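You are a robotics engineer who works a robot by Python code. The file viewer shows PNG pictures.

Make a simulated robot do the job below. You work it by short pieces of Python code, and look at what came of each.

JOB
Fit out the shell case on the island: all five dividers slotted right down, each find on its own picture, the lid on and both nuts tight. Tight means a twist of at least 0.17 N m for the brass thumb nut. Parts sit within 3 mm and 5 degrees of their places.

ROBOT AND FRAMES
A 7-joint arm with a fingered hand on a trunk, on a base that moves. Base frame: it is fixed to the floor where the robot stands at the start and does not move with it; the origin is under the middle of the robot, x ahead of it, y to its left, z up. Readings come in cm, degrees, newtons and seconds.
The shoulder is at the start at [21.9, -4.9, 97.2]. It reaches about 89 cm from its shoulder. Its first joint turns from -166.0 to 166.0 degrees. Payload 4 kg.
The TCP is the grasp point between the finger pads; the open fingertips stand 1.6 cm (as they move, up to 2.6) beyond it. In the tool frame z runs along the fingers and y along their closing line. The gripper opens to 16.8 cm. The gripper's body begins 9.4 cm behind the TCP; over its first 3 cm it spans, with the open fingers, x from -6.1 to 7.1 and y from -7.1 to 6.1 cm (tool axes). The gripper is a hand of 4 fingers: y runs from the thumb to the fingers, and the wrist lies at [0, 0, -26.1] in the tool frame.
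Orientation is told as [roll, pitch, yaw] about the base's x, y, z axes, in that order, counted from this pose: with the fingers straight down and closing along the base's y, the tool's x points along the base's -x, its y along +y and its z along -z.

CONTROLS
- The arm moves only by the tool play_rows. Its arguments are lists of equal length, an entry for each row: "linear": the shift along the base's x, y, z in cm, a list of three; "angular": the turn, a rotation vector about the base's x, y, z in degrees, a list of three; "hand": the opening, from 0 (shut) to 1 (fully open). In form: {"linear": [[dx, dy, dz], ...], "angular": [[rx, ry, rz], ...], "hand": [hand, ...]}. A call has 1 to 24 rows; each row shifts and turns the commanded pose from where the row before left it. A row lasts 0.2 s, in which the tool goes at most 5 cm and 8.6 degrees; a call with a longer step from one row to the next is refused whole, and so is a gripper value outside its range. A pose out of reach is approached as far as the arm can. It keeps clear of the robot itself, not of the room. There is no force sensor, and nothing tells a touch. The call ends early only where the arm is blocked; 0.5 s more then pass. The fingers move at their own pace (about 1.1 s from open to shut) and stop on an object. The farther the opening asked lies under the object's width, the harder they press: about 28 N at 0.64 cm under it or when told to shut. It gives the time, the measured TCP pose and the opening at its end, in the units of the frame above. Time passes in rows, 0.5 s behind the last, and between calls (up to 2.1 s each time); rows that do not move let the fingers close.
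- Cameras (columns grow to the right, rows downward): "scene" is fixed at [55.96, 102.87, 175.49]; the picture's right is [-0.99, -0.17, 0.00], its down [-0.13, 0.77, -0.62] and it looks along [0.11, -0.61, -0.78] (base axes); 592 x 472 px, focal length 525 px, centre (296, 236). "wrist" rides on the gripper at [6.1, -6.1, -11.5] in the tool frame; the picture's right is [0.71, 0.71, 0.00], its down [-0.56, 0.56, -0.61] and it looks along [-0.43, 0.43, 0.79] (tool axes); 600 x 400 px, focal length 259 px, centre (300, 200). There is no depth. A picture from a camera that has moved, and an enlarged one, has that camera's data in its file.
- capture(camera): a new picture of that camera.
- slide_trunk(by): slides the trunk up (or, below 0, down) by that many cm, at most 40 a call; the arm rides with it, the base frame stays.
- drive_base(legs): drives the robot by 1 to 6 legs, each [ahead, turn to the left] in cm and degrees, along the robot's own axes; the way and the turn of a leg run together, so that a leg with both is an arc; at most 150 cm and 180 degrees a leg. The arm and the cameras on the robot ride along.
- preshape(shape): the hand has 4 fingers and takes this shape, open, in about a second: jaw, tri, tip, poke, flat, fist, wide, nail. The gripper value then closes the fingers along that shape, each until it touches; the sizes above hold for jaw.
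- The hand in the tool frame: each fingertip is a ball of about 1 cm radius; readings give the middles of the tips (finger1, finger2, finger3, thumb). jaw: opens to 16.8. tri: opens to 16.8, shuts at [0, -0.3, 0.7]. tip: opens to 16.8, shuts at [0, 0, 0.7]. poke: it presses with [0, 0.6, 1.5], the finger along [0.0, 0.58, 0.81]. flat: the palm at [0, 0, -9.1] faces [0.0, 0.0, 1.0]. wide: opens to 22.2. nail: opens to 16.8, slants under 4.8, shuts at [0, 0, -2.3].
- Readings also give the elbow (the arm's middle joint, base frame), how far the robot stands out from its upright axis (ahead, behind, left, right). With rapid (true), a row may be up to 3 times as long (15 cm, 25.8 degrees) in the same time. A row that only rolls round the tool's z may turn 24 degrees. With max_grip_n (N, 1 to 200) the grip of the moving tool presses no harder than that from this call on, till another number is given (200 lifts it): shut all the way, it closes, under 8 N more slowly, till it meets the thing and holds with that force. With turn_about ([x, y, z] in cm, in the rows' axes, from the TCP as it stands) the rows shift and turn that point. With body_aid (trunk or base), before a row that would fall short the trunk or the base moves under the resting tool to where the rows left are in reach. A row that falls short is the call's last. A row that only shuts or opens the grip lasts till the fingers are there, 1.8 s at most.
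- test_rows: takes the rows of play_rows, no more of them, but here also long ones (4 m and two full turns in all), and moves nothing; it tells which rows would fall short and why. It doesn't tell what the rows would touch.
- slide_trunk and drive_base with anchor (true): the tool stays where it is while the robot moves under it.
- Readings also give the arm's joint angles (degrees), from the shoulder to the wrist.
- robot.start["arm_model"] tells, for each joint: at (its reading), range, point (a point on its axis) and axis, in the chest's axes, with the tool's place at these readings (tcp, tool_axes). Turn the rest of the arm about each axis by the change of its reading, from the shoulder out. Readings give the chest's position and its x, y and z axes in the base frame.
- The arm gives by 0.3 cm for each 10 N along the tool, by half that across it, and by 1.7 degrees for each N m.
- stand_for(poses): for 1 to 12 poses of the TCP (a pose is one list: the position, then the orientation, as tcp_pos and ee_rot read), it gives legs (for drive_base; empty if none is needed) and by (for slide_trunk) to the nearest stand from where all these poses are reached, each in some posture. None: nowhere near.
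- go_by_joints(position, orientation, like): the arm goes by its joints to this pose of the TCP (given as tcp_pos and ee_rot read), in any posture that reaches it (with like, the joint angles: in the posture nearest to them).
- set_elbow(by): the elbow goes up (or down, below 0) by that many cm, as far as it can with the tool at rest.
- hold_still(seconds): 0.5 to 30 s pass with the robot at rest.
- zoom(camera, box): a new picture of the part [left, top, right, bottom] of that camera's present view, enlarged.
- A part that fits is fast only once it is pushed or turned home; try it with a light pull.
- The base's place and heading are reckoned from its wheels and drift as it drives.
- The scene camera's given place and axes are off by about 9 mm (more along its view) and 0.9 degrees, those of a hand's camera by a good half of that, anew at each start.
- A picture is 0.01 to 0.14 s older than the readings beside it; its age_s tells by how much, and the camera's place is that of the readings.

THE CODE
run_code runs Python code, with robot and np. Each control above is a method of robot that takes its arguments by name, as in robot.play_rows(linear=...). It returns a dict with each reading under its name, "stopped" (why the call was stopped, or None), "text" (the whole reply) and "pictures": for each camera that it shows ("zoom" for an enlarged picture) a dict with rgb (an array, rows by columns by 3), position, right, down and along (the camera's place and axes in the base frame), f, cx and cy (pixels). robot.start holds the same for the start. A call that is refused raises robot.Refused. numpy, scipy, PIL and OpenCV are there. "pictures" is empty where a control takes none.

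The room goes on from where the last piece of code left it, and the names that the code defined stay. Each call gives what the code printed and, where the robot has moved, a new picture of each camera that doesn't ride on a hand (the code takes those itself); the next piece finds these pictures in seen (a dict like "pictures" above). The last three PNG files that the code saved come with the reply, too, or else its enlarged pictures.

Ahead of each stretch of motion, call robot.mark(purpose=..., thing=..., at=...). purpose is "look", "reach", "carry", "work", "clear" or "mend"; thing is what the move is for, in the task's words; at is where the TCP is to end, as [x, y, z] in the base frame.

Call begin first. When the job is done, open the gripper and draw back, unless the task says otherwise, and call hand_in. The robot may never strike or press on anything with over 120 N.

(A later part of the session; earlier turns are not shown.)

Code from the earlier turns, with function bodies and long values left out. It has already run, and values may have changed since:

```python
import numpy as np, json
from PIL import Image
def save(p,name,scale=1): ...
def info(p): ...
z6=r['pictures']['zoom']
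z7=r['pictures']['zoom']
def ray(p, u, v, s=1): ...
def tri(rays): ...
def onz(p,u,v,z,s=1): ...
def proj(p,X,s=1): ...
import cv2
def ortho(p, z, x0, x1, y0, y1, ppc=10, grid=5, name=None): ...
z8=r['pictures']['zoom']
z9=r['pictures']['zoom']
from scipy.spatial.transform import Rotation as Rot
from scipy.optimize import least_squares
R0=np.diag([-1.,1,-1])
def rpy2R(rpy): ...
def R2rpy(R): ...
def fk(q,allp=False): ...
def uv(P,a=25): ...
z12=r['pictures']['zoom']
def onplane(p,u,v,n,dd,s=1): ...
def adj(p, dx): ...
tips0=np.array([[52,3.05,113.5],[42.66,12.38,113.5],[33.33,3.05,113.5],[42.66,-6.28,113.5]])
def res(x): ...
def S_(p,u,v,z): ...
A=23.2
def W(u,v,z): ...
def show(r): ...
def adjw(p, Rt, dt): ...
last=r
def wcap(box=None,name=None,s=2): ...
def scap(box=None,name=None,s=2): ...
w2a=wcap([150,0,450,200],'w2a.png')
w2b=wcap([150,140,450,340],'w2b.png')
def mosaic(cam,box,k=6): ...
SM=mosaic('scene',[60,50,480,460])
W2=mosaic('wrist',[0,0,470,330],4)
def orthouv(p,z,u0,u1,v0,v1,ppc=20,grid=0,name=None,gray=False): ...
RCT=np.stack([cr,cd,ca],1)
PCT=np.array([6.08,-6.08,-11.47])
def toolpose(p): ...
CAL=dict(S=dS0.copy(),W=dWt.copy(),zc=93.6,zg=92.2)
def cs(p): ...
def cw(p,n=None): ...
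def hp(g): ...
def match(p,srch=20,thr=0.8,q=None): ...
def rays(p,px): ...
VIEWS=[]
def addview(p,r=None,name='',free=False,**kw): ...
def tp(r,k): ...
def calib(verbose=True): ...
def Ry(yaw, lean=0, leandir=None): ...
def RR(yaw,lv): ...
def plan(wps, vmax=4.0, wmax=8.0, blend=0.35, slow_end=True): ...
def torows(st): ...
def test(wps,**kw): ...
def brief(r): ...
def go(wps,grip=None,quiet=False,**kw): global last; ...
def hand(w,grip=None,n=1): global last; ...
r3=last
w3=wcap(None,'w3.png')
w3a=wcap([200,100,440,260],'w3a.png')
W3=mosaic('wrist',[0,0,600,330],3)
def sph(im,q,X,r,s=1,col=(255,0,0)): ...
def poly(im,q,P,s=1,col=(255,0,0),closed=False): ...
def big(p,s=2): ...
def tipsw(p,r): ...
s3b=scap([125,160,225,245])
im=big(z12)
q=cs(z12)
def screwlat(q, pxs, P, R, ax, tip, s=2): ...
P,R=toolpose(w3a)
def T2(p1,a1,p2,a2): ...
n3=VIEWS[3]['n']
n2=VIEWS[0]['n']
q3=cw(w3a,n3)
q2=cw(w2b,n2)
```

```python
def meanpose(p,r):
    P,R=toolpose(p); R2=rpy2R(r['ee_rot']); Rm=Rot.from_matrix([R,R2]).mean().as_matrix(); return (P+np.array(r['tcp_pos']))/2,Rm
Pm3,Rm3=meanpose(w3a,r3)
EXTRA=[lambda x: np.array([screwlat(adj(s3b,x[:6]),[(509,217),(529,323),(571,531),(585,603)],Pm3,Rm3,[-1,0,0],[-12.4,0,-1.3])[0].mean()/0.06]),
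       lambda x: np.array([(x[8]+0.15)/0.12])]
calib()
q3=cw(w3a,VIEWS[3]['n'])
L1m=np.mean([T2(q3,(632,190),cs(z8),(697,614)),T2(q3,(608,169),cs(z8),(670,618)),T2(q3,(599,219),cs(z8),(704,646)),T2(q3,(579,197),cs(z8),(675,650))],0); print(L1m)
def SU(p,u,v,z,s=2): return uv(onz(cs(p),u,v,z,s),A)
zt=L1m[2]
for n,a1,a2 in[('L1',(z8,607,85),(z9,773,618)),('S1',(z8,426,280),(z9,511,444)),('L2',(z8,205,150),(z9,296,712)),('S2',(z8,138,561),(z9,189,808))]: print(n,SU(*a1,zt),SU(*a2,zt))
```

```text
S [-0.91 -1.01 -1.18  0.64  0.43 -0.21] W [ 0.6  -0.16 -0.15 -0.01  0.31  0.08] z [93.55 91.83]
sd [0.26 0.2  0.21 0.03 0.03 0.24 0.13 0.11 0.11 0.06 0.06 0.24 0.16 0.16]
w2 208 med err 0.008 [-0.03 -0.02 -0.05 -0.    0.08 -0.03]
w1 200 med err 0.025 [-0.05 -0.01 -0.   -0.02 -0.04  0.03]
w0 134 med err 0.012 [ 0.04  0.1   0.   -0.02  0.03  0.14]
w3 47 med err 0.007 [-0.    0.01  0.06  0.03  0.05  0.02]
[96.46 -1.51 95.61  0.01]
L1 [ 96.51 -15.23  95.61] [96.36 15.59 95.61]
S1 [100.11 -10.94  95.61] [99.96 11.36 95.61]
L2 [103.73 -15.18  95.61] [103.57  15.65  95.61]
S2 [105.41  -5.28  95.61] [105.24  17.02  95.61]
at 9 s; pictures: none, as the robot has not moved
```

```python
go([dict(p=[96.25,0.55,97.8],yaw=90.2,w=1.2,v=2.5)])
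r4=last
w4a=wcap([200,100,440,260]); s4=scap([125,170,225,255])
P,R=meanpose(w4a,r4); print(uv(P,A),R2rpy(R))
def box_edges(im,q,c,ax,L,t,z0,z1,s=2,col=(0,255,0)):
    ax=np.array(ax,float); n=np.array([-ax[1],ax[0]]); 
    for z in (z0,z1):
        poly(im,q,np.array([W(*(np.array(c)+sa*ax*L/2+sb*n*t/2),z) for sa,sb in[(1,1),(1,-1),(-1,-1),(-1,1)]]),s,col,True)
im=big(w4a); q=cw(w4a)
for X in tipsw(w4a,r4)[1::2]: sph(im,q,X,1.0,2)
poly(im,q,np.array([W(96.44+0.25+0.03,-6,95.62),W(96.44+.25-0.05,10,95.62),W(96.44-.25-0.05,10,95.62),W(96.44-.25+0.03,-6,95.62)]),2,(0,255,0))
Image.fromarray(im).save('a.png')
im=big(s4); q=cs(s4)
for t in r4['fingertips']: sph(im,q,P+R@t,1.0,2)
Image.fromarray(im).save('b.png')
```

```text
t 9.5 stopped None tcp [96.49  0.47 97.86] err [ 0.24 -0.08  0.06] roterr [-0.2 -0.1  0.4] grip 1.17 
  tips [[12.4, -0.06, -1.26], [-0.02, 1.45, 0.73], [-12.4, 0.01, -1.3], [-0.03, -1.58, 0.72]] q [33.4, -41.3, 60.6, 29.1, -45.3, 90.3, -126.9] trunk 0.1
[96.43  0.51 97.83] [ -0.13   0.17 113.74]
at 9 s; pictures: scene, a.png, b.png
```

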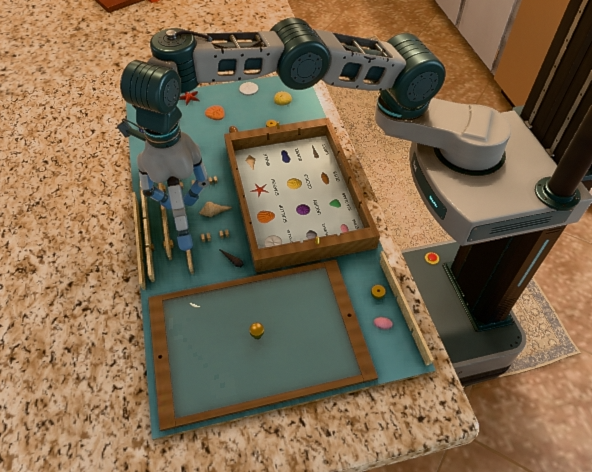

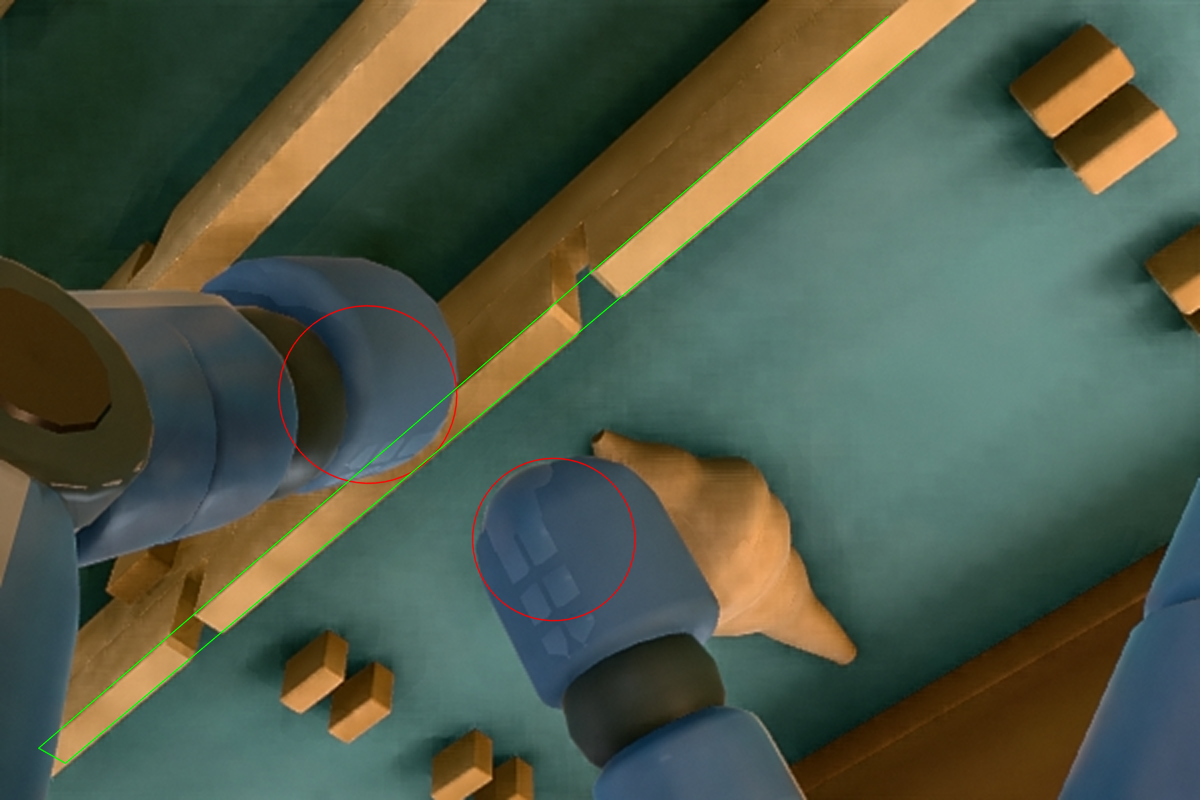

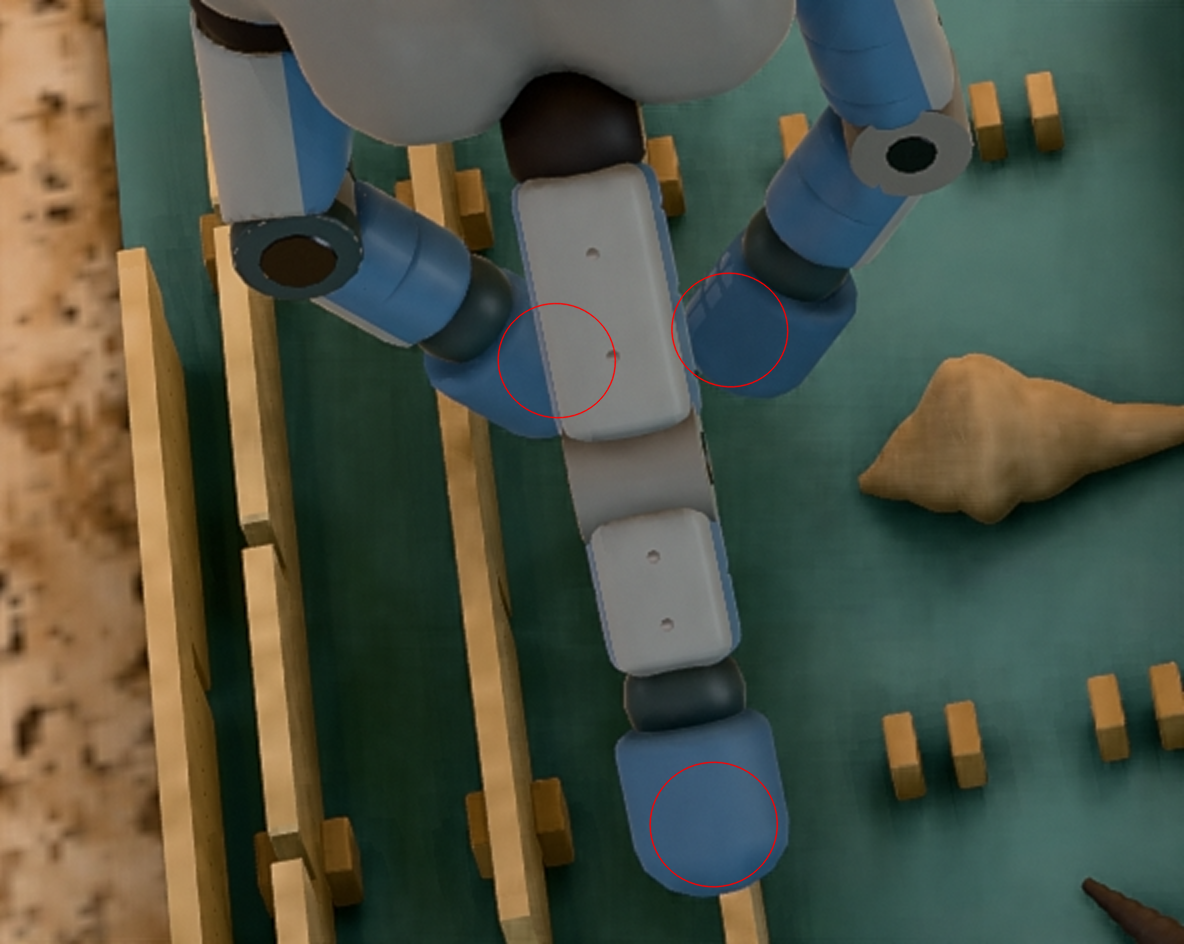

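```python
go([dict(p=[96.17,0.58,95.62],yaw=90.0,v=1.2)])
s5=scap([125,170,225,255],'a.png')
hand(0,grip=200)
r5=last; w5a=wcap([200,100,440,260],'b.png')
print(uv(meanpose(w5a,r5)[0],A))
```

```text
t 11.0 stopped None tcp [96.47  0.5  95.65] err [ 0.3  -0.08  0.03] roterr [-0.2  0.1 -0. ] grip 1.16 
  tips [[12.4, -0.06, -1.26], [-0.02, 1.45, 0.73], [-12.4, 0.01, -1.3], [-0.03, -1.58, 0.72]] q [36.5, -44.9, 65.6, 24.3, -47.1, 90.2, -124.1] trunk 0.1
t 11.9 stopped None tcp [96.47  0.52 95.67] err [ 0.3  -0.06  0.05] roterr [-0.2  0.1 -0. ] grip 0.31 
  tips [[12.21, 0.07, -1.08], [0.02, 0.88, 0.55], [-12.16, 0.01, -1.03], [-0.1, -0.84, 0.45]] q [36.4, -44.8, 65.5, 24.3, -47.1, 90.2, -124.1] trunk 0.1
[96.39  0.55 95.62]
at 12 s; pictures: scene, a.png, b.png
```

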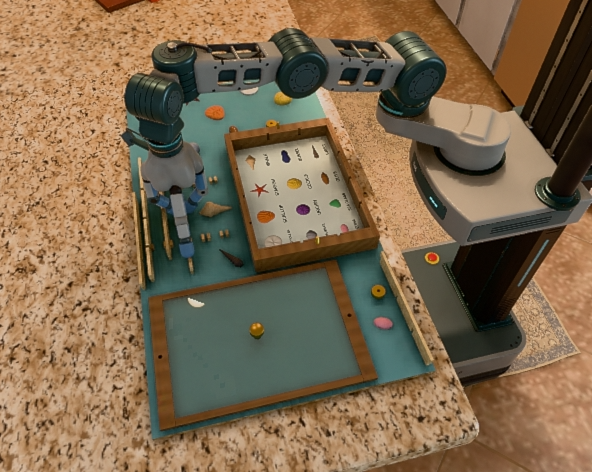

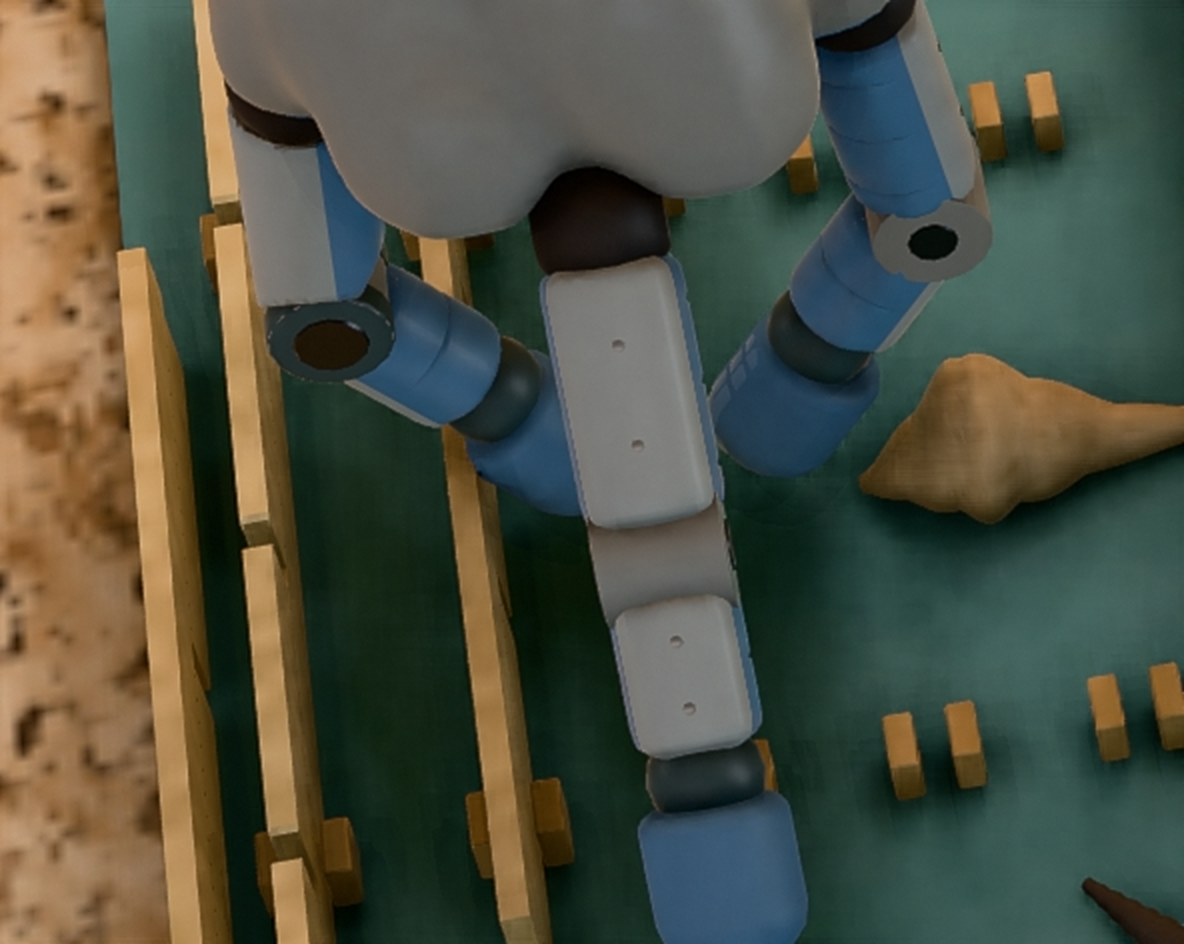

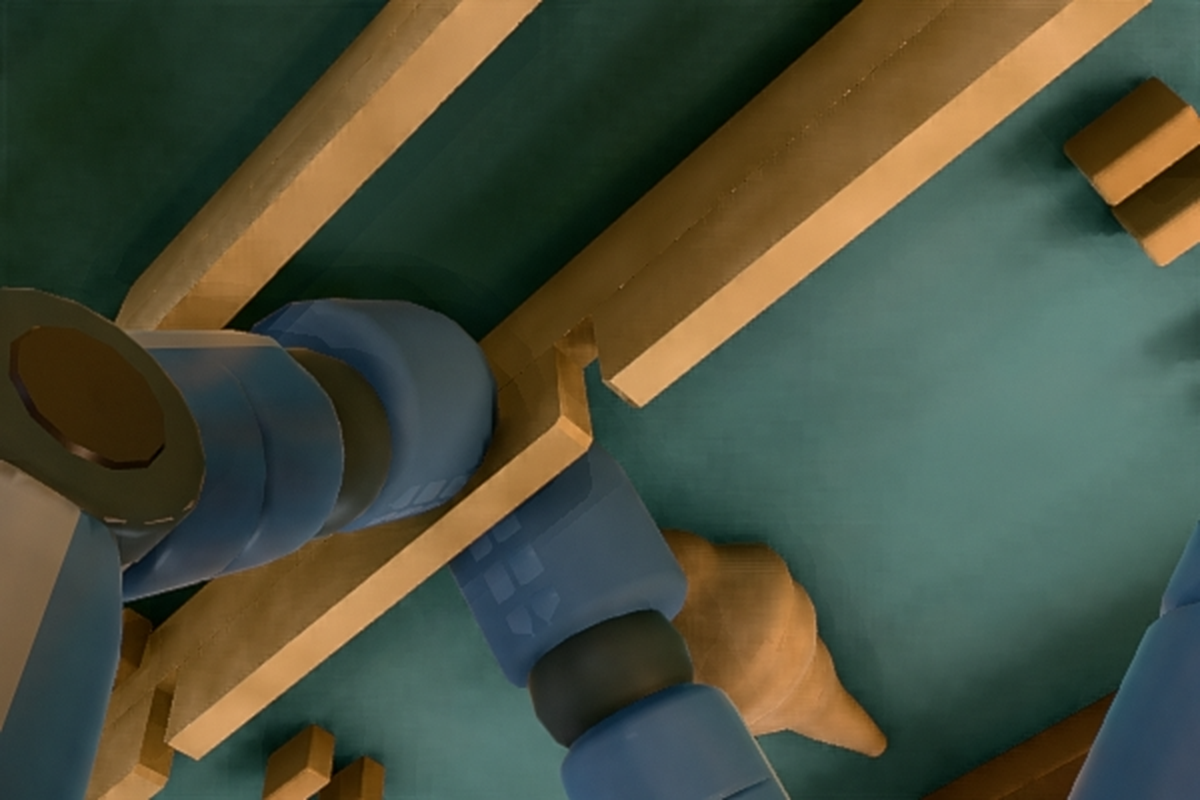

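```python
robot.mark(purpose='carry',thing='long divider',at=W(75.5,0,96.5).tolist())
go([dict(d=[0,0,2.2],v=1.2),dict(d=[-0.3,0,3],v=2.5)])
r6=last; w6=wcap(None,'a.png'); s6=scap([110,130,290,290],'b.png')
```

```text
t 13.3 stopped None tcp [ 95.88   0.5  100.66] err [ 0.01 -0.08 -0.16] roterr [-0.1  0.  -0. ] grip 0.32 
  tips [[11.74, 0.04, -0.9], [0.02, 0.88, 0.55], [-11.74, 0.0, -0.89], [-0.1, -0.84, 0.45]] q [29.3, -36.2, 53.6, 36.2, -43.9, 90.2, -128.7] trunk 0.1
at 13 s; pictures: scene, a.png, b.png
```

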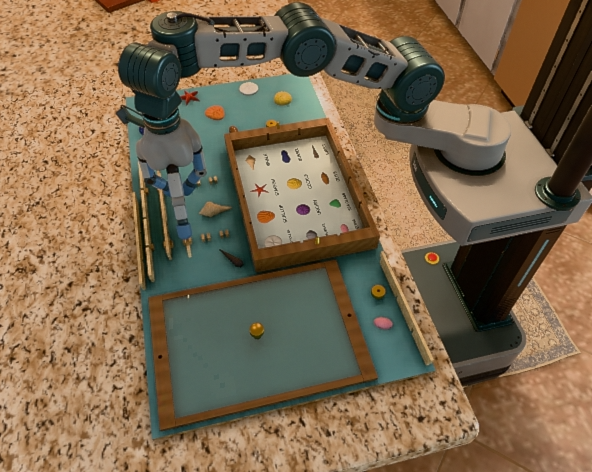

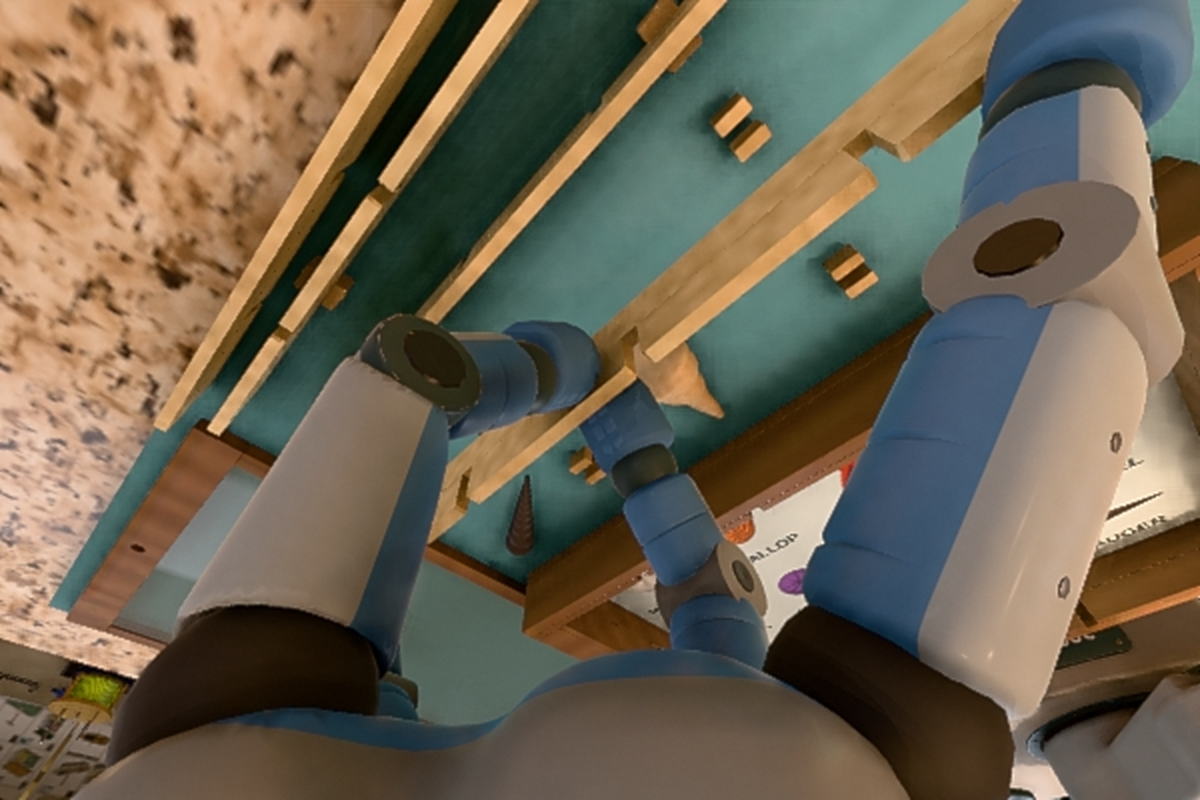

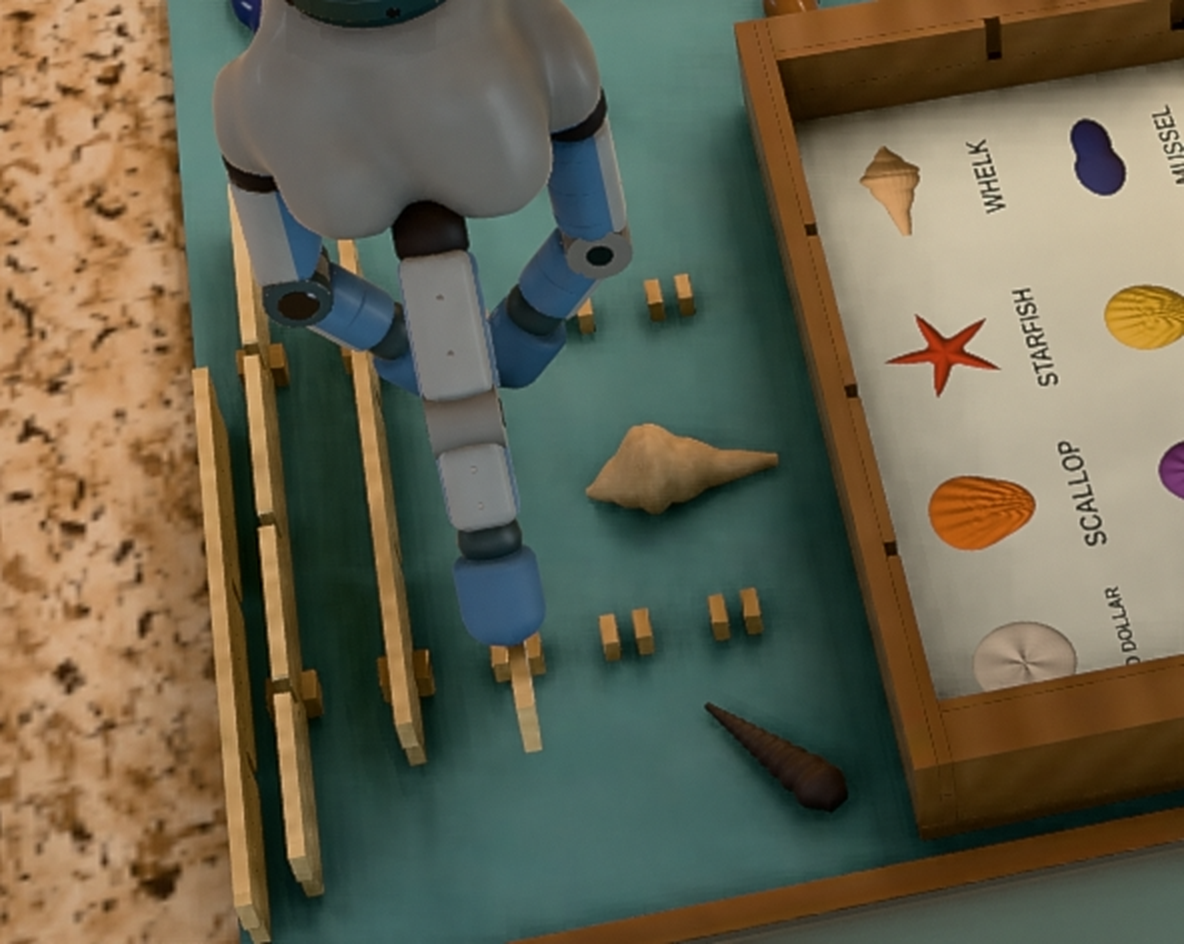

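```python
W6=mosaic('wrist',[0,0,600,330],3); addview(W6,r6,'w6',thr=0.75); calib()
s6e=scap([150,205,240,270])
n2=VIEWS[0]['n']
print('rim',T2(cw(w2b,n2),(612,341),cs(z7),(113,712)),T2(cw(w2a,n2),(1091,548),cs(z7),(1105,518)))
def tiles(items,half=1.2,ppc=100,ncol=5,name='a.png',grid=0.5):
    # items: (camera, z, u, v)
    ims=[]
    for q,z,u,v in items:
        im=orthouv(q,z,u-half,u+half,v-half,v+half,ppc); n=im.shape[0]
        for g in np.arange(-np.floor(half/grid)*grid,half,grid):
            k=int(round(n/2+g*ppc-0.5))
            for g2 in np.arange(-np.floor(half/grid)*grid,half,grid):
                cv2.drawMarker(im,(k,int(round(n/2+g2*ppc-0.5))),(255,0,255) if (abs(g)+abs(g2))>1e-6 else (0,255,0),cv2.MARKER_CROSS,5,1)
        cv2.putText(im,'%.2f %.2f'%(u,v),(3,14),0,0.45,(255,255,255),1); im[:,-1]=255; im[-1]=255; ims.append(im)
    while len(ims)%ncol: ims.append(np.zeros_like(ims[0]))
    Image.fromarray(np.vstack([np.hstack(ims[i:i+ncol]) for i in range(0,len(ims),ncol)])).save(name)
zr=96.75
SL=[SU(*a,zr)[:2] for a in[(z6,201,552),(z6,263,802),(z7,84,416),(z6,1128,397),(z7,871,57),(z7,954,255),(z6,482,232),(z6,767,188),(z7,488,563),(z7,778,505)]]
print(np.array(SL))
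tiles([(cs(SM),zr,*s) for s in SL]+[(cw(W2,n2),zr,*s) for s in SL])
save(s6e,'b.png',2)
```

```text
w6 matches card/granite 23 18
S [-0.94 -0.99 -1.15  0.65  0.43 -0.2 ] W [ 0.63 -0.17 -0.15 -0.01  0.31  0.08] z [93.53 91.81]
sd [0.25 0.18 0.2  0.03 0.03 0.24 0.12 0.1  0.11 0.05 0.05 0.24 0.14 0.15]
w2 208 med err 0.009 [-0.03 -0.02 -0.06 -0.    0.07 -0.03]
w1 200 med err 0.026 [-0.06 -0.01 -0.01 -0.03 -0.04  0.03]
w0 134 med err 0.012 [ 0.03  0.08 -0.   -0.03  0.03  0.14]
w3 47 med err 0.007 [-0.02  0.02  0.05  0.04  0.04  0.01]
w6 41 med err 0.010 [ 0.02 -0.02  0.02 -0.01  0.02 -0.  ]
rim [84.91 17.56 96.76  0.01] [60.98 17.38 96.66  0.01]
[[ 84.07  -5.98]
 [ 84.03   1.85]
 [ 83.96   8.85]
 [ 62.13  -6.06]
 [ 61.97   1.74]
 [ 61.96   8.73]
 [ 75.68 -15.12]
 [ 68.61 -15.1 ]
 [ 75.56  15.39]
 [ 68.45  15.29]]
at 13 s; pictures: a.png, b.png
```

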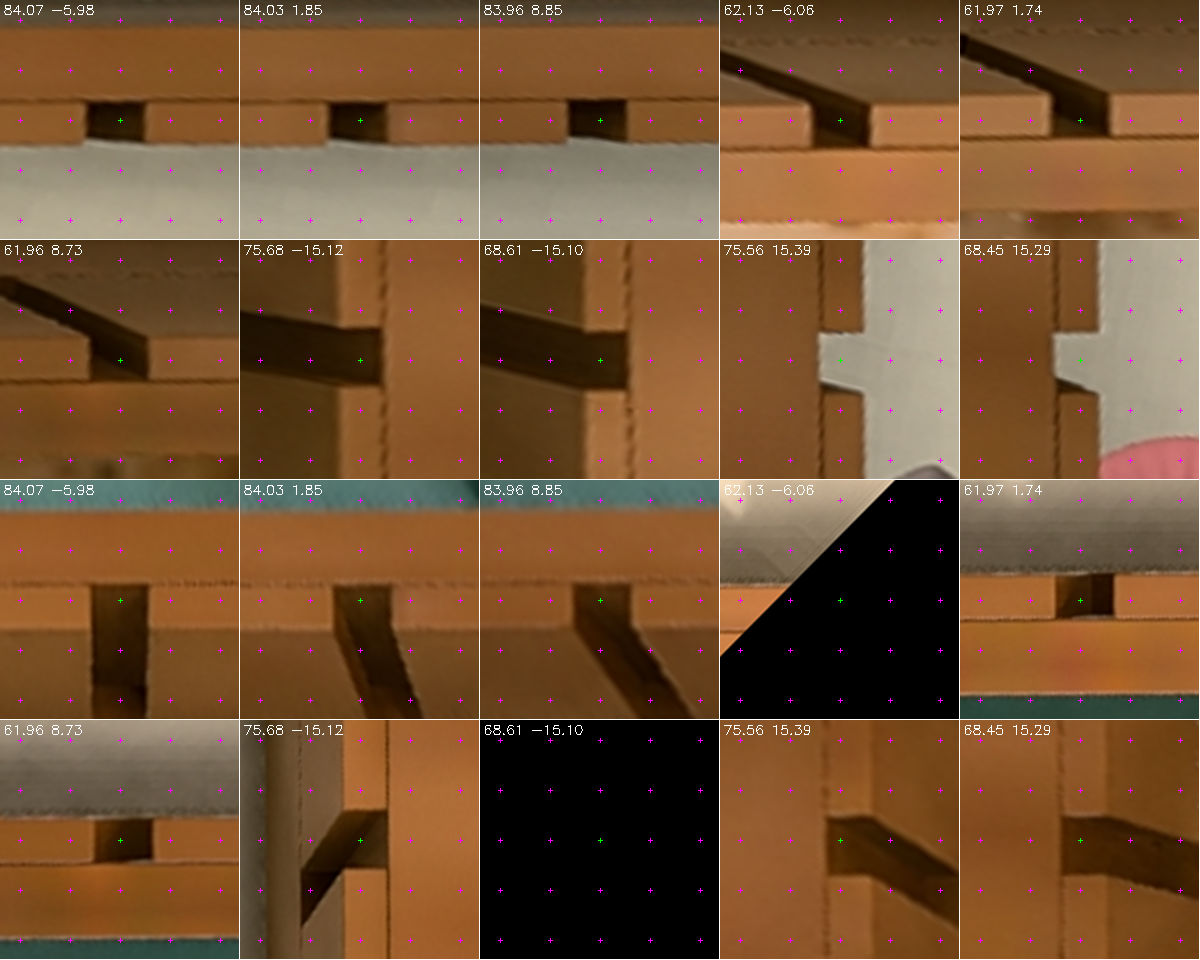

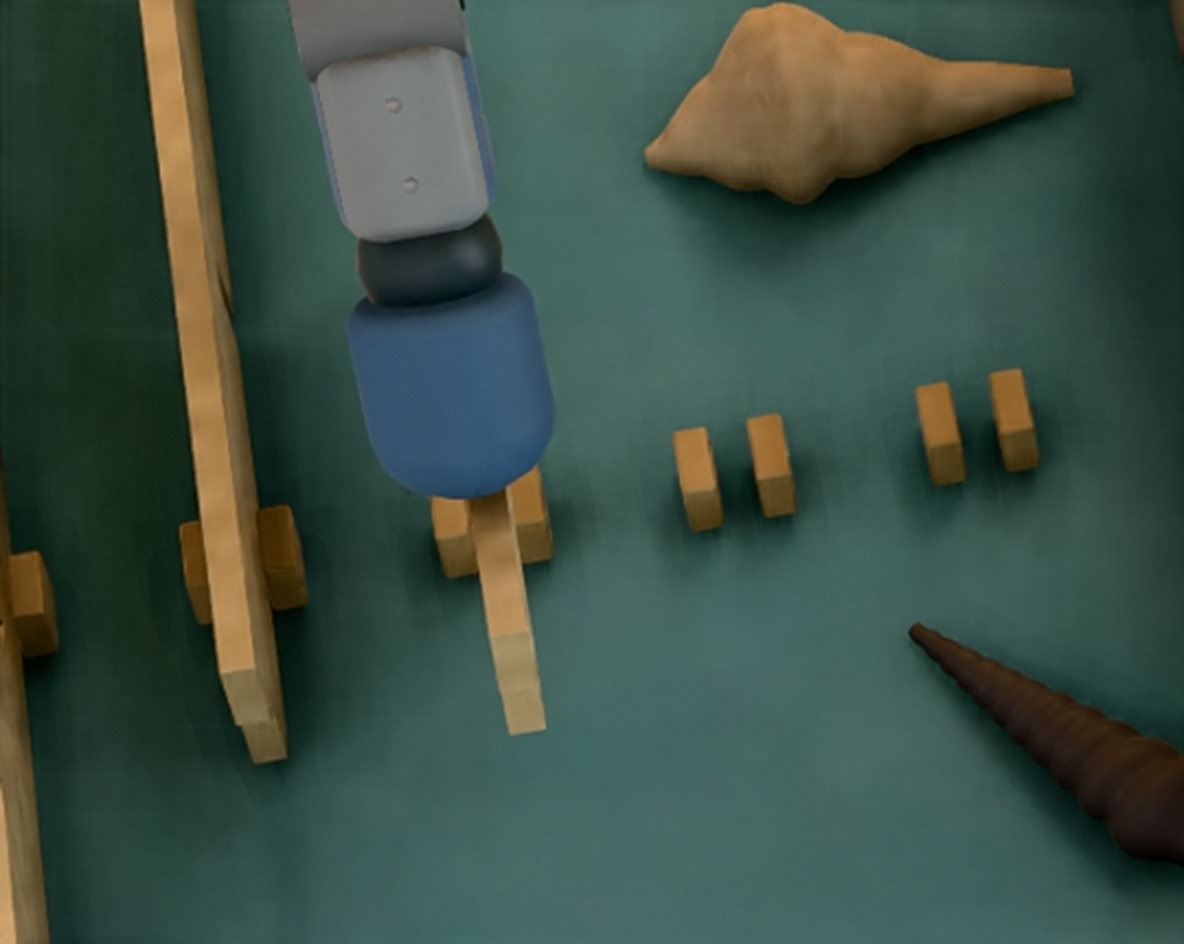

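```python
from scipy.ndimage import map_coordinates
def finger_segs(tips,P,R,l1=6.1,l2=6.0):
    segs=[]
    for t,ax in zip(tips,[(1,0),(0,1),(-1,0),(0,-1)]):
        ax=np.array([ax[0],ax[1],0.]); t=np.array(t,float); b=4.5*ax+[0,0,-10.45]; d=t-b; L=np.linalg.norm(d); e=d/L
        n=ax-(ax@e)*e; n/=np.linalg.norm(n); a_=min(l1,(L*L+l1*l1-l2*l2)/(2*L)); k=b+e*a_+n*np.sqrt(max(0,l1*l1-a_*a_))
        segs+=[(P+R@b,P+R@k,1.6),(P+R@k,P+R@t,1.55)]
    return segs
def hidden(o,X,segs):
    h=np.zeros(len(X),bool)
    for a_,b_,r in segs:
        for t in np.linspace(0,1,max(2,int(np.linalg.norm(b_-a_)/r*2.5))):
            c=a_+(b_-a_)*t; d=X-o; s=np.clip(((c-o)@d.T)/(d*d).sum(1),0,1); h|=np.linalg.norm(o+d*s[:,None]-c,axis=1)<r
    return h
def handsegs(r,P,R,cam):
    s=finger_segs(r['fingertips'],P,R)
    if cam=='scene': s+=[(P+R@[0,0,-14.],P+R@[0,0,-30.],6.3)]
    return s
def edge_obs(q,E,T,segs=(),rng=0.12,step=0.15,minamp=4):
    # E: edges (a,b,[face normals]) in the object frame; T=(R,t). Returns object points, image normals, found image points
    Rm,t=T; o=np.array(q['position']); img=q.get('_b')
    if img is None: img=cv2.GaussianBlur(np.asarray(q['rgb']).astype(np.float32),(0,0),0.8); q['_b']=img
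    out=[]
    for ei,(a_,b_,ns) in enumerate(E):
        a_=np.array(a_,float);b_=np.array(b_,float);L=np.linalg.norm(b_-a_); n=max(2,int(L/step)); m=min(0.25*L,0.1)/L
        Xo=a_+np.linspace(m,1-m,n)[:,None]*(b_-a_); X=Xo@Rm.T+t; vd=o-X; vd/=np.linalg.norm(vd,axis=1)[:,None]
        fc=np.array([vd@(Rm@np.array(nn,float)) for nn in ns]); ok=fc.max(0)>0.0
        ok&=~((fc.min(0)>0)&(fc.min(0)<0.06)) if len(ns)>1 else True
        if len(segs): ok&=~hidden(o,X,segs)
        dep=(X-o)@q['along']; px=proj(q,X); tg=proj(q,X+0.01*(Rm@(b_-a_))/L)-px; tg/=np.linalg.norm(tg,axis=1)[:,None]+1e-12; nr=np.stack([-tg[:,1],tg[:,0]],1)
        H_,W_=img.shape[:2]; ok&=(dep>1)&(px[:,0]>8)&(px[:,1]>8)&(px[:,0]<W_-8)&(px[:,1]<H_-8)
        for i in np.where(ok)[0]:
            sc=q['f']/dep[i]; k=max(2.5,rng*sc); ss=np.arange(-k-1,k+1.01,0.25)
            prof=0
            for dt in(-1,0,1):
                pp=px[i]+ss[:,None]*nr[i]+dt*tg[i]-0.5; prof=prof+np.stack([map_coordinates(img[...,c],[pp[:,1],pp[:,0]],order=1,mode='nearest') for c in range(3)],1)/3
            g=np.linalg.norm(prof[8:]-prof[:-8],axis=1)/2; s2=ss[4:-4]; j=(g*np.exp(-0.5*(s2/k)**2)).argmax()
            while 0<j<len(g)-1 and max(g[j-1],g[j+1])>g[j]: j+=1 if g[j+1]>g[j-1] else -1
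            if j==0 or j==len(g)-1 or g[j]<minamp: continue
            lo,hi=max(0,j-4),min(len(g),j+5); w_=np.maximum(g[lo:hi]-0.7*g[j],0); s_=(w_@s2[lo:hi])/w_.sum()
            out.append(np.concatenate([Xo[i],nr[i],px[i]+s_*nr[i],[sc,ei,1/np.sqrt(max(1,n/8))]]))
    return np.array(out).reshape(-1,10)
def upd(T,x): return (T[0]@Rot.from_rotvec(np.radians(x[3:6])).as_matrix(),T[1]+T[0]@x[:3])
def eres(q,O,T): 
    return ((proj(q,O[:,:3]@T[0].T+T[1])-O[:,5:7])*O[:,3:5]).sum(1)/O[:,7]
def fit(T,E,obs,rngs=(0.15,0.08,0.05),prior=(.3,.3,.3,3,3,3),name=None,pts=()):
    # obs: list of (camera, hand segs, rigid map M=(R,t) from the fit frame to the world or None)
    T0=T; x=np.zeros(6); cmp=lambda M,T: T if M is None else (M[0]@T[0],M[0]@T[1]+M[1])
    for rg in rngs:
        Os=[edge_obs(q,E,cmp(M,upd(T0,x)),sg,rg) for q,sg,M in obs]
        f=lambda x: np.concatenate([eres(q,O,cmp(M,upd(T0,x)))*O[:,9]/0.015 for (q,sg,M),O in zip(obs,Os)]+[x/np.array(prior)])
        S=least_squares(f,x,loss='cauchy' if rg<0.1 else 'soft_l1'); x=S.x
    T=upd(T0,x); sd=np.sqrt(np.diag(np.linalg.inv(S.jac.T@S.jac+1e-9*np.eye(6))))
    print('fit dx',x,'sd',np.round(sd,3).tolist(),'n',[len(O) for O in Os],'med',[round(float(np.median(abs(eres(q,O,cmp(M,T))))),3) if len(O) else None for (q,sg,M),O in zip(obs,Os)])
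    if name:
        for i,((q,sg,M),O) in enumerate(zip(obs,Os)):
            s=2 if q['rgb'].shape[1]<700 else 1; im=big(q,s); TT=cmp(M,T)
            for a_,b_,ns in E:
                X=np.linspace(a_,b_,12)@TT[0].T+TT[1]
                if max((TT[0]@np.array(n_,float))@(q['position']-X[6]) for n_ in ns)>0 and ((X-q['position'])@q['along']).min()>1: poly(im,q,X,s,(0,255,0))
            for o_ in O: cv2.circle(im,(int((o_[5]*s-.5)*16),int((o_[6]*s-.5)*16)),24,(255,0,0),-1,cv2.LINE_AA,4)
            Image.fromarray(im).save('%s%d.png'%(name,i))
    return T,Os
def divE(L,notches,up,h=3.0,t=0.5,nw=0.6,tab=0.44,toponly=False):
    E=[];y=t/2; ns=sorted(notches)
    cuts=[-L/2]+[c for n in ns for c in(n-nw/2,n+nw/2)]+[L/2]
    top=cuts if up else [-L/2,L/2]
    for a_,b_ in zip(top[::2],top[1::2]):
        for s in(1,-1): E.append(((a_,s*y,0),(b_,s*y,0),[(0,0,-1),(0,s,0)]))
        E.append(((a_,-y,0),(a_,y,0),[(0,0,-1),(-1,0,0)])); E.append(((b_,-y,0),(b_,y,0),[(0,0,-1),(1,0,0)]))
    if toponly: return E
    bot=[-L/2+tab,L/2-tab] if up else [-L/2+tab]+cuts[1:-1]+[L/2-tab]
    for a_,b_ in zip(bot[::2],bot[1::2]):
        for s in(1,-1): E.append(((a_,s*y,h),(b_,s*y,h),[(0,s,0)]))
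    for e in(1,-1):
        for s in(1,-1):
            E.append(((e*L/2,s*y,0),(e*L/2,s*y,h/2),[(e,0,0),(0,s,0)])); E.append(((e*(L/2-tab),s*y,h/2+0.5),(e*(L/2-tab),s*y,h),[(e,0,0),(0,s,0)]))
        E.append(((e*(L/2-tab),-y,h),(e*(L/2-tab),y,h),[(e,0,0)]))
    for n in ns:
        for e in(1,-1):
            for s in(1,-1): E.append(((n+e*nw/2,s*y,0 if up else h/2),(n+e*nw/2,s*y,h/2 if up else h),[(0,s,0)]))
    return E
LN=[-6.11,1.71,8.70]; EL=divE(30.82,LN,True)
def camtool(q):
    # the tool's pose as it follows from a (corrected) wrist camera
    Rc=np.stack([q['right'],q['down'],q['along']],1); u_,_,vt=np.linalg.svd(Rc); Rc=u_@vt
    Rt=Rc@(Rot.from_rotvec(np.radians(CAL['W'][3:])).as_matrix()@RCT).T
    return np.array(q['position'])-Rt@(PCT+CAL['W'][:3]),Rt
q6=cw(W6,VIEWS[-1]['n']); P6,R6=camtool(q6); print(uv(P6,A),R2rpy(R6))
Tin=(np.eye(3),np.array([0.37,-0.03,0.0]))
obs6=[(q6,handsegs(r6,P6,R6,'wrist'),(R6,P6)),(cs(s6e),handsegs(r6,P6,R6,'scene'),(R6,P6))]
Tin,Os=fit(Tin,EL,obs6,rngs=(0.25,0.15,0.08,0.05),name='f')
print(Tin[1],np.degrees(Rot.from_matrix(Tin[0]).as_rotvec()))
```

```text
[ 95.95   0.46 100.69] [ -0.15   0.15 113.14]
fit dx [-0.06  0.02 -0.19  1.74  0.25 -0.44] sd [0.004, 0.006, 0.013, 0.171, 0.054, 0.026] n [261, 56] med [0.006, 0.013]
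[ 0.31 -0.01 -0.19] [ 1.74  0.25 -0.44]
at 13 s; pictures: f0.png, f1.png
```

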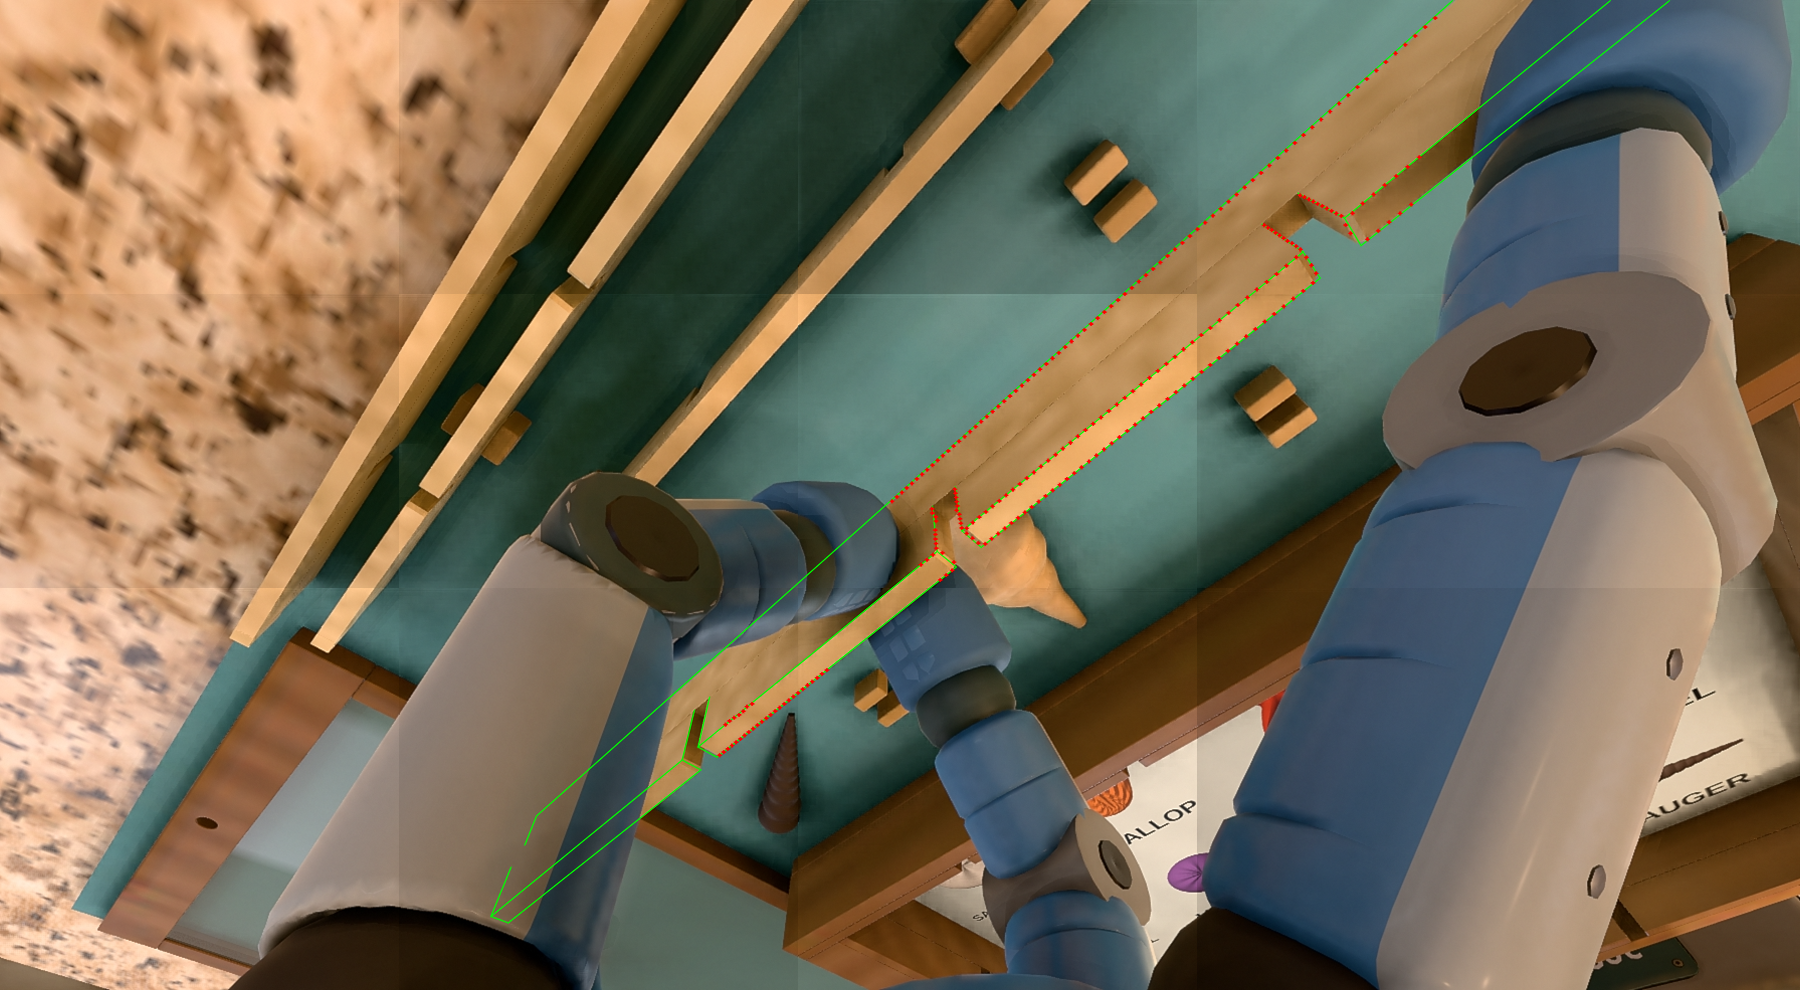

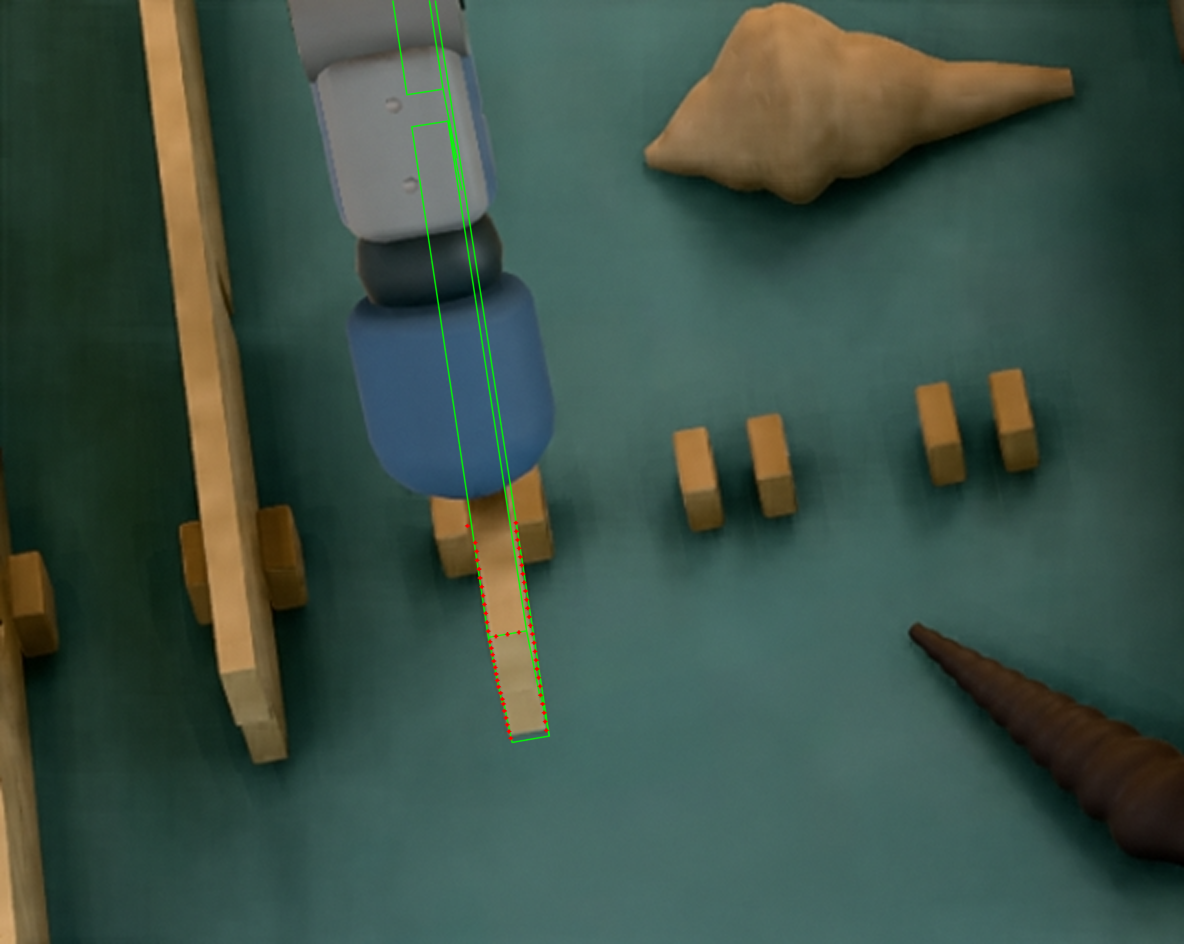

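```python
def crop(P,l,t,r_,b):
    q={k:v for k,v in P.items() if k!='_b'}; q['rgb']=P['rgb'][t:b,l:r_]; q['cx']=P['cx']-l; q['cy']=P['cy']-t; return q
def Tm(u,v,z,yaw): return (Ry(yaw),W(u,v,z))
def pose(T):
    # mat-frame position, yaw, and tilts about the object's own x and y
    x=uv(T[0][:,0],A); y=uv(T[0][:,1],A)
    return 'pos %s yaw %.2f x-slope %.2f y-slope %.2f'%(np.round(uv(T[1],A),3).tolist(),np.degrees(np.arctan2(-x[1],-x[0])),np.degrees(np.arcsin(x[2])),np.degrees(np.arcsin(y[2])))
def fitdims(T,mk,d0,obs,dsig,rngs=(0.15,0.08,0.05),prior=(.3,.3,.3,3,3,3)):
    T0=T; x=np.concatenate([np.zeros(6),d0]); cmp=lambda M,T: T if M is None else (M[0]@T[0],M[0]@T[1]+M[1])
    for rg in rngs:
        E=mk(x[6:]); Os=[edge_obs(q,E,cmp(M,upd(T0,x)),sg,rg) for q,sg,M in obs]
        Ea=np.array([e[0] for e in E],float);Eb=np.array([e[1] for e in E],float); fr=[]
        for O in Os:
            i=O[:,8].astype(int); fr.append((i,((O[:,:3]-Ea[i])*(Eb[i]-Ea[i])).sum(1)/((Eb[i]-Ea[i])**2).sum(1)))
        def f(x):
            E=mk(x[6:]); Ea=np.array([e[0] for e in E],float);Eb=np.array([e[1] for e in E],float); out=[]
            for (q,sg,M),O,(i,s) in zip(obs,Os,fr):
                O=O.copy(); O[:,:3]=Ea[i]+s[:,None]*(Eb[i]-Ea[i]); out.append(eres(q,O,cmp(M,upd(T0,x)))*O[:,9]/0.015)
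            return np.concatenate(out+[x[:6]/np.array(prior),(x[6:]-d0)/dsig])
        S=least_squares(f,x,loss='cauchy' if rg<0.1 else 'soft_l1'); x=S.x
    sd=np.sqrt(np.diag(np.linalg.inv(S.jac.T@S.jac)))
    print('dims',np.round(x[6:],3).tolist(),'sd',np.round(sd,3).tolist(),'med',np.median(abs(S.fun))*0.015)
    return upd(T0,x),x[6:]
SMd=cs(crop(SM,350,550,900,1500)); qW2=cw(W2,VIEWS[0]['n']); qW3=cw(W3,VIEWS[3]['n'])
sg3=handsegs(r3,*camtool(qW3),'wrist'); sg2=handsegs(VIEWS[0]['r'],*camtool(qW2),'wrist')
mk=lambda d: divE(d[0],d[1:4],True,h=d[4],t=d[5],nw=d[6],tab=d[7])
T,dL=fitdims(Tm(96.44,0.18,95.6,90.3),mk,np.array([30.82,-6.11,1.71,8.7,3,.5,.6,.56]),[(SMd,[],None),(qW2,sg2,None),(qW3,sg3,None)],np.array([.2,.1,.1,.1,.1,.05,.05,.1])); print(pose(T))
def caseE(d):
    Li,Wi,sw,sdp,e1,e2,n1,n2,n3,ew,lw=d[:11]; E=[]; Z=(0,0,-1)
    # object frame as the tool at yaw -90: x = +v, y = +u, z down; origin in the middle of the rim plane
    for s in(1,-1):
        c=[-Li/2]+[n+k*sw/2 for n in(n1,n2,n3) for k in(-1,1)]+[Li/2]
        for a_,b_ in zip(c[::2],c[1::2]): E.append(((a_,s*Wi/2,0),(b_,s*Wi/2,0),[Z]))
        for a_ in c[1:-1]: E.append(((a_,s*Wi/2,0),(a_,s*(Wi/2+sdp),0),[Z]))
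        for n in(n1,n2,n3): E.append(((n-sw/2,s*(Wi/2+sdp),0),(n+sw/2,s*(Wi/2+sdp),0),[Z]))
        c=[-Wi/2]+[n+k*sw/2 for n in(e1,e2) for k in(-1,1)]+[Wi/2]
        for a_,b_ in zip(c[::2],c[1::2]): E.append(((s*Li/2,a_,0),(s*Li/2,b_,0),[Z]))
        for a_ in c[1:-1]: E.append(((s*Li/2,a_,0),(s*(Li/2+sdp),a_,0),[Z]))
        for n in(e1,e2): E.append(((s*(Li/2+sdp),n-sw/2,0),(s*(Li/2+sdp),n+sw/2,0),[Z]))
        E.append(((-Li/2-ew,s*(Wi/2+lw),0),(Li/2+ew,s*(Wi/2+lw),0),[Z])); E.append(((s*(Li/2+ew),-Wi/2-lw,0),(s*(Li/2+ew),Wi/2+lw,0),[Z]))
    return E
SMc=cs(crop(SM,950,380,1950,1360))
Tc,dC=fitdims(Tm(73.02,0.08,96.7,-89.68),caseE,np.array([30.05,21.55,.59,.44,-4.5,2.62,-6.11,1.71,8.7,2.3,1.2]),[(SMc,[],None),(qW2,sg2,None),(qW3,sg3,None),(q6,handsegs(r6,P6,R6,'wrist'),None)],np.array([.2,.2,.05,.05,.1,.1,.1,.1,.1,.2,.1]),prior=(.3,.3,.3,.05,.05,1)); print(pose(Tc))
EC=caseE(dC); _=fit(Tc,EC,[(SMc,[],None),(qW2,sg2,None)],rngs=(0.05,),name='f',prior=(.3,.3,.3,.05,.05,1))
```

```text
dims [30.844, -6.112, 1.723, 8.691, 2.889, 0.5, 0.566, 0.444] sd [0.009, 0.002, 0.004, 0.084, 0.029, 0.009, 0.018, 0.01, 0.011, 0.01, 0.011, 0.003, 0.007, 0.013] med 0.0016615241092471037
pos [96.442, 0.204, 95.612] yaw 90.36 x-slope 0.01 y-slope -0.04
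dims [30.073, 21.541, 0.59, 0.45, -4.505, 2.61, -6.105, 1.708, 8.719, 2.387, 1.191] sd [0.003, 0.002, 0.003, 0.012, 0.011, 0.007, 0.006, 0.004, 0.005, 0.003, 0.006, 0.005, 0.007, 0.005, 0.006, 0.004, 0.003] med 0.002152847847168721
pos [72.998, 0.055, 96.7] yaw -89.65 x-slope 0.02 y-slope -0.02
fit dx [ 0.   -0.   -0.   -0.01  0.   -0.  ] sd [0.002, 0.001, 0.002, 0.014, 0.008, 0.007] n [1423, 951] med [0.007, 0.009]
at 13 s; pictures: f0.png, f1.png
```

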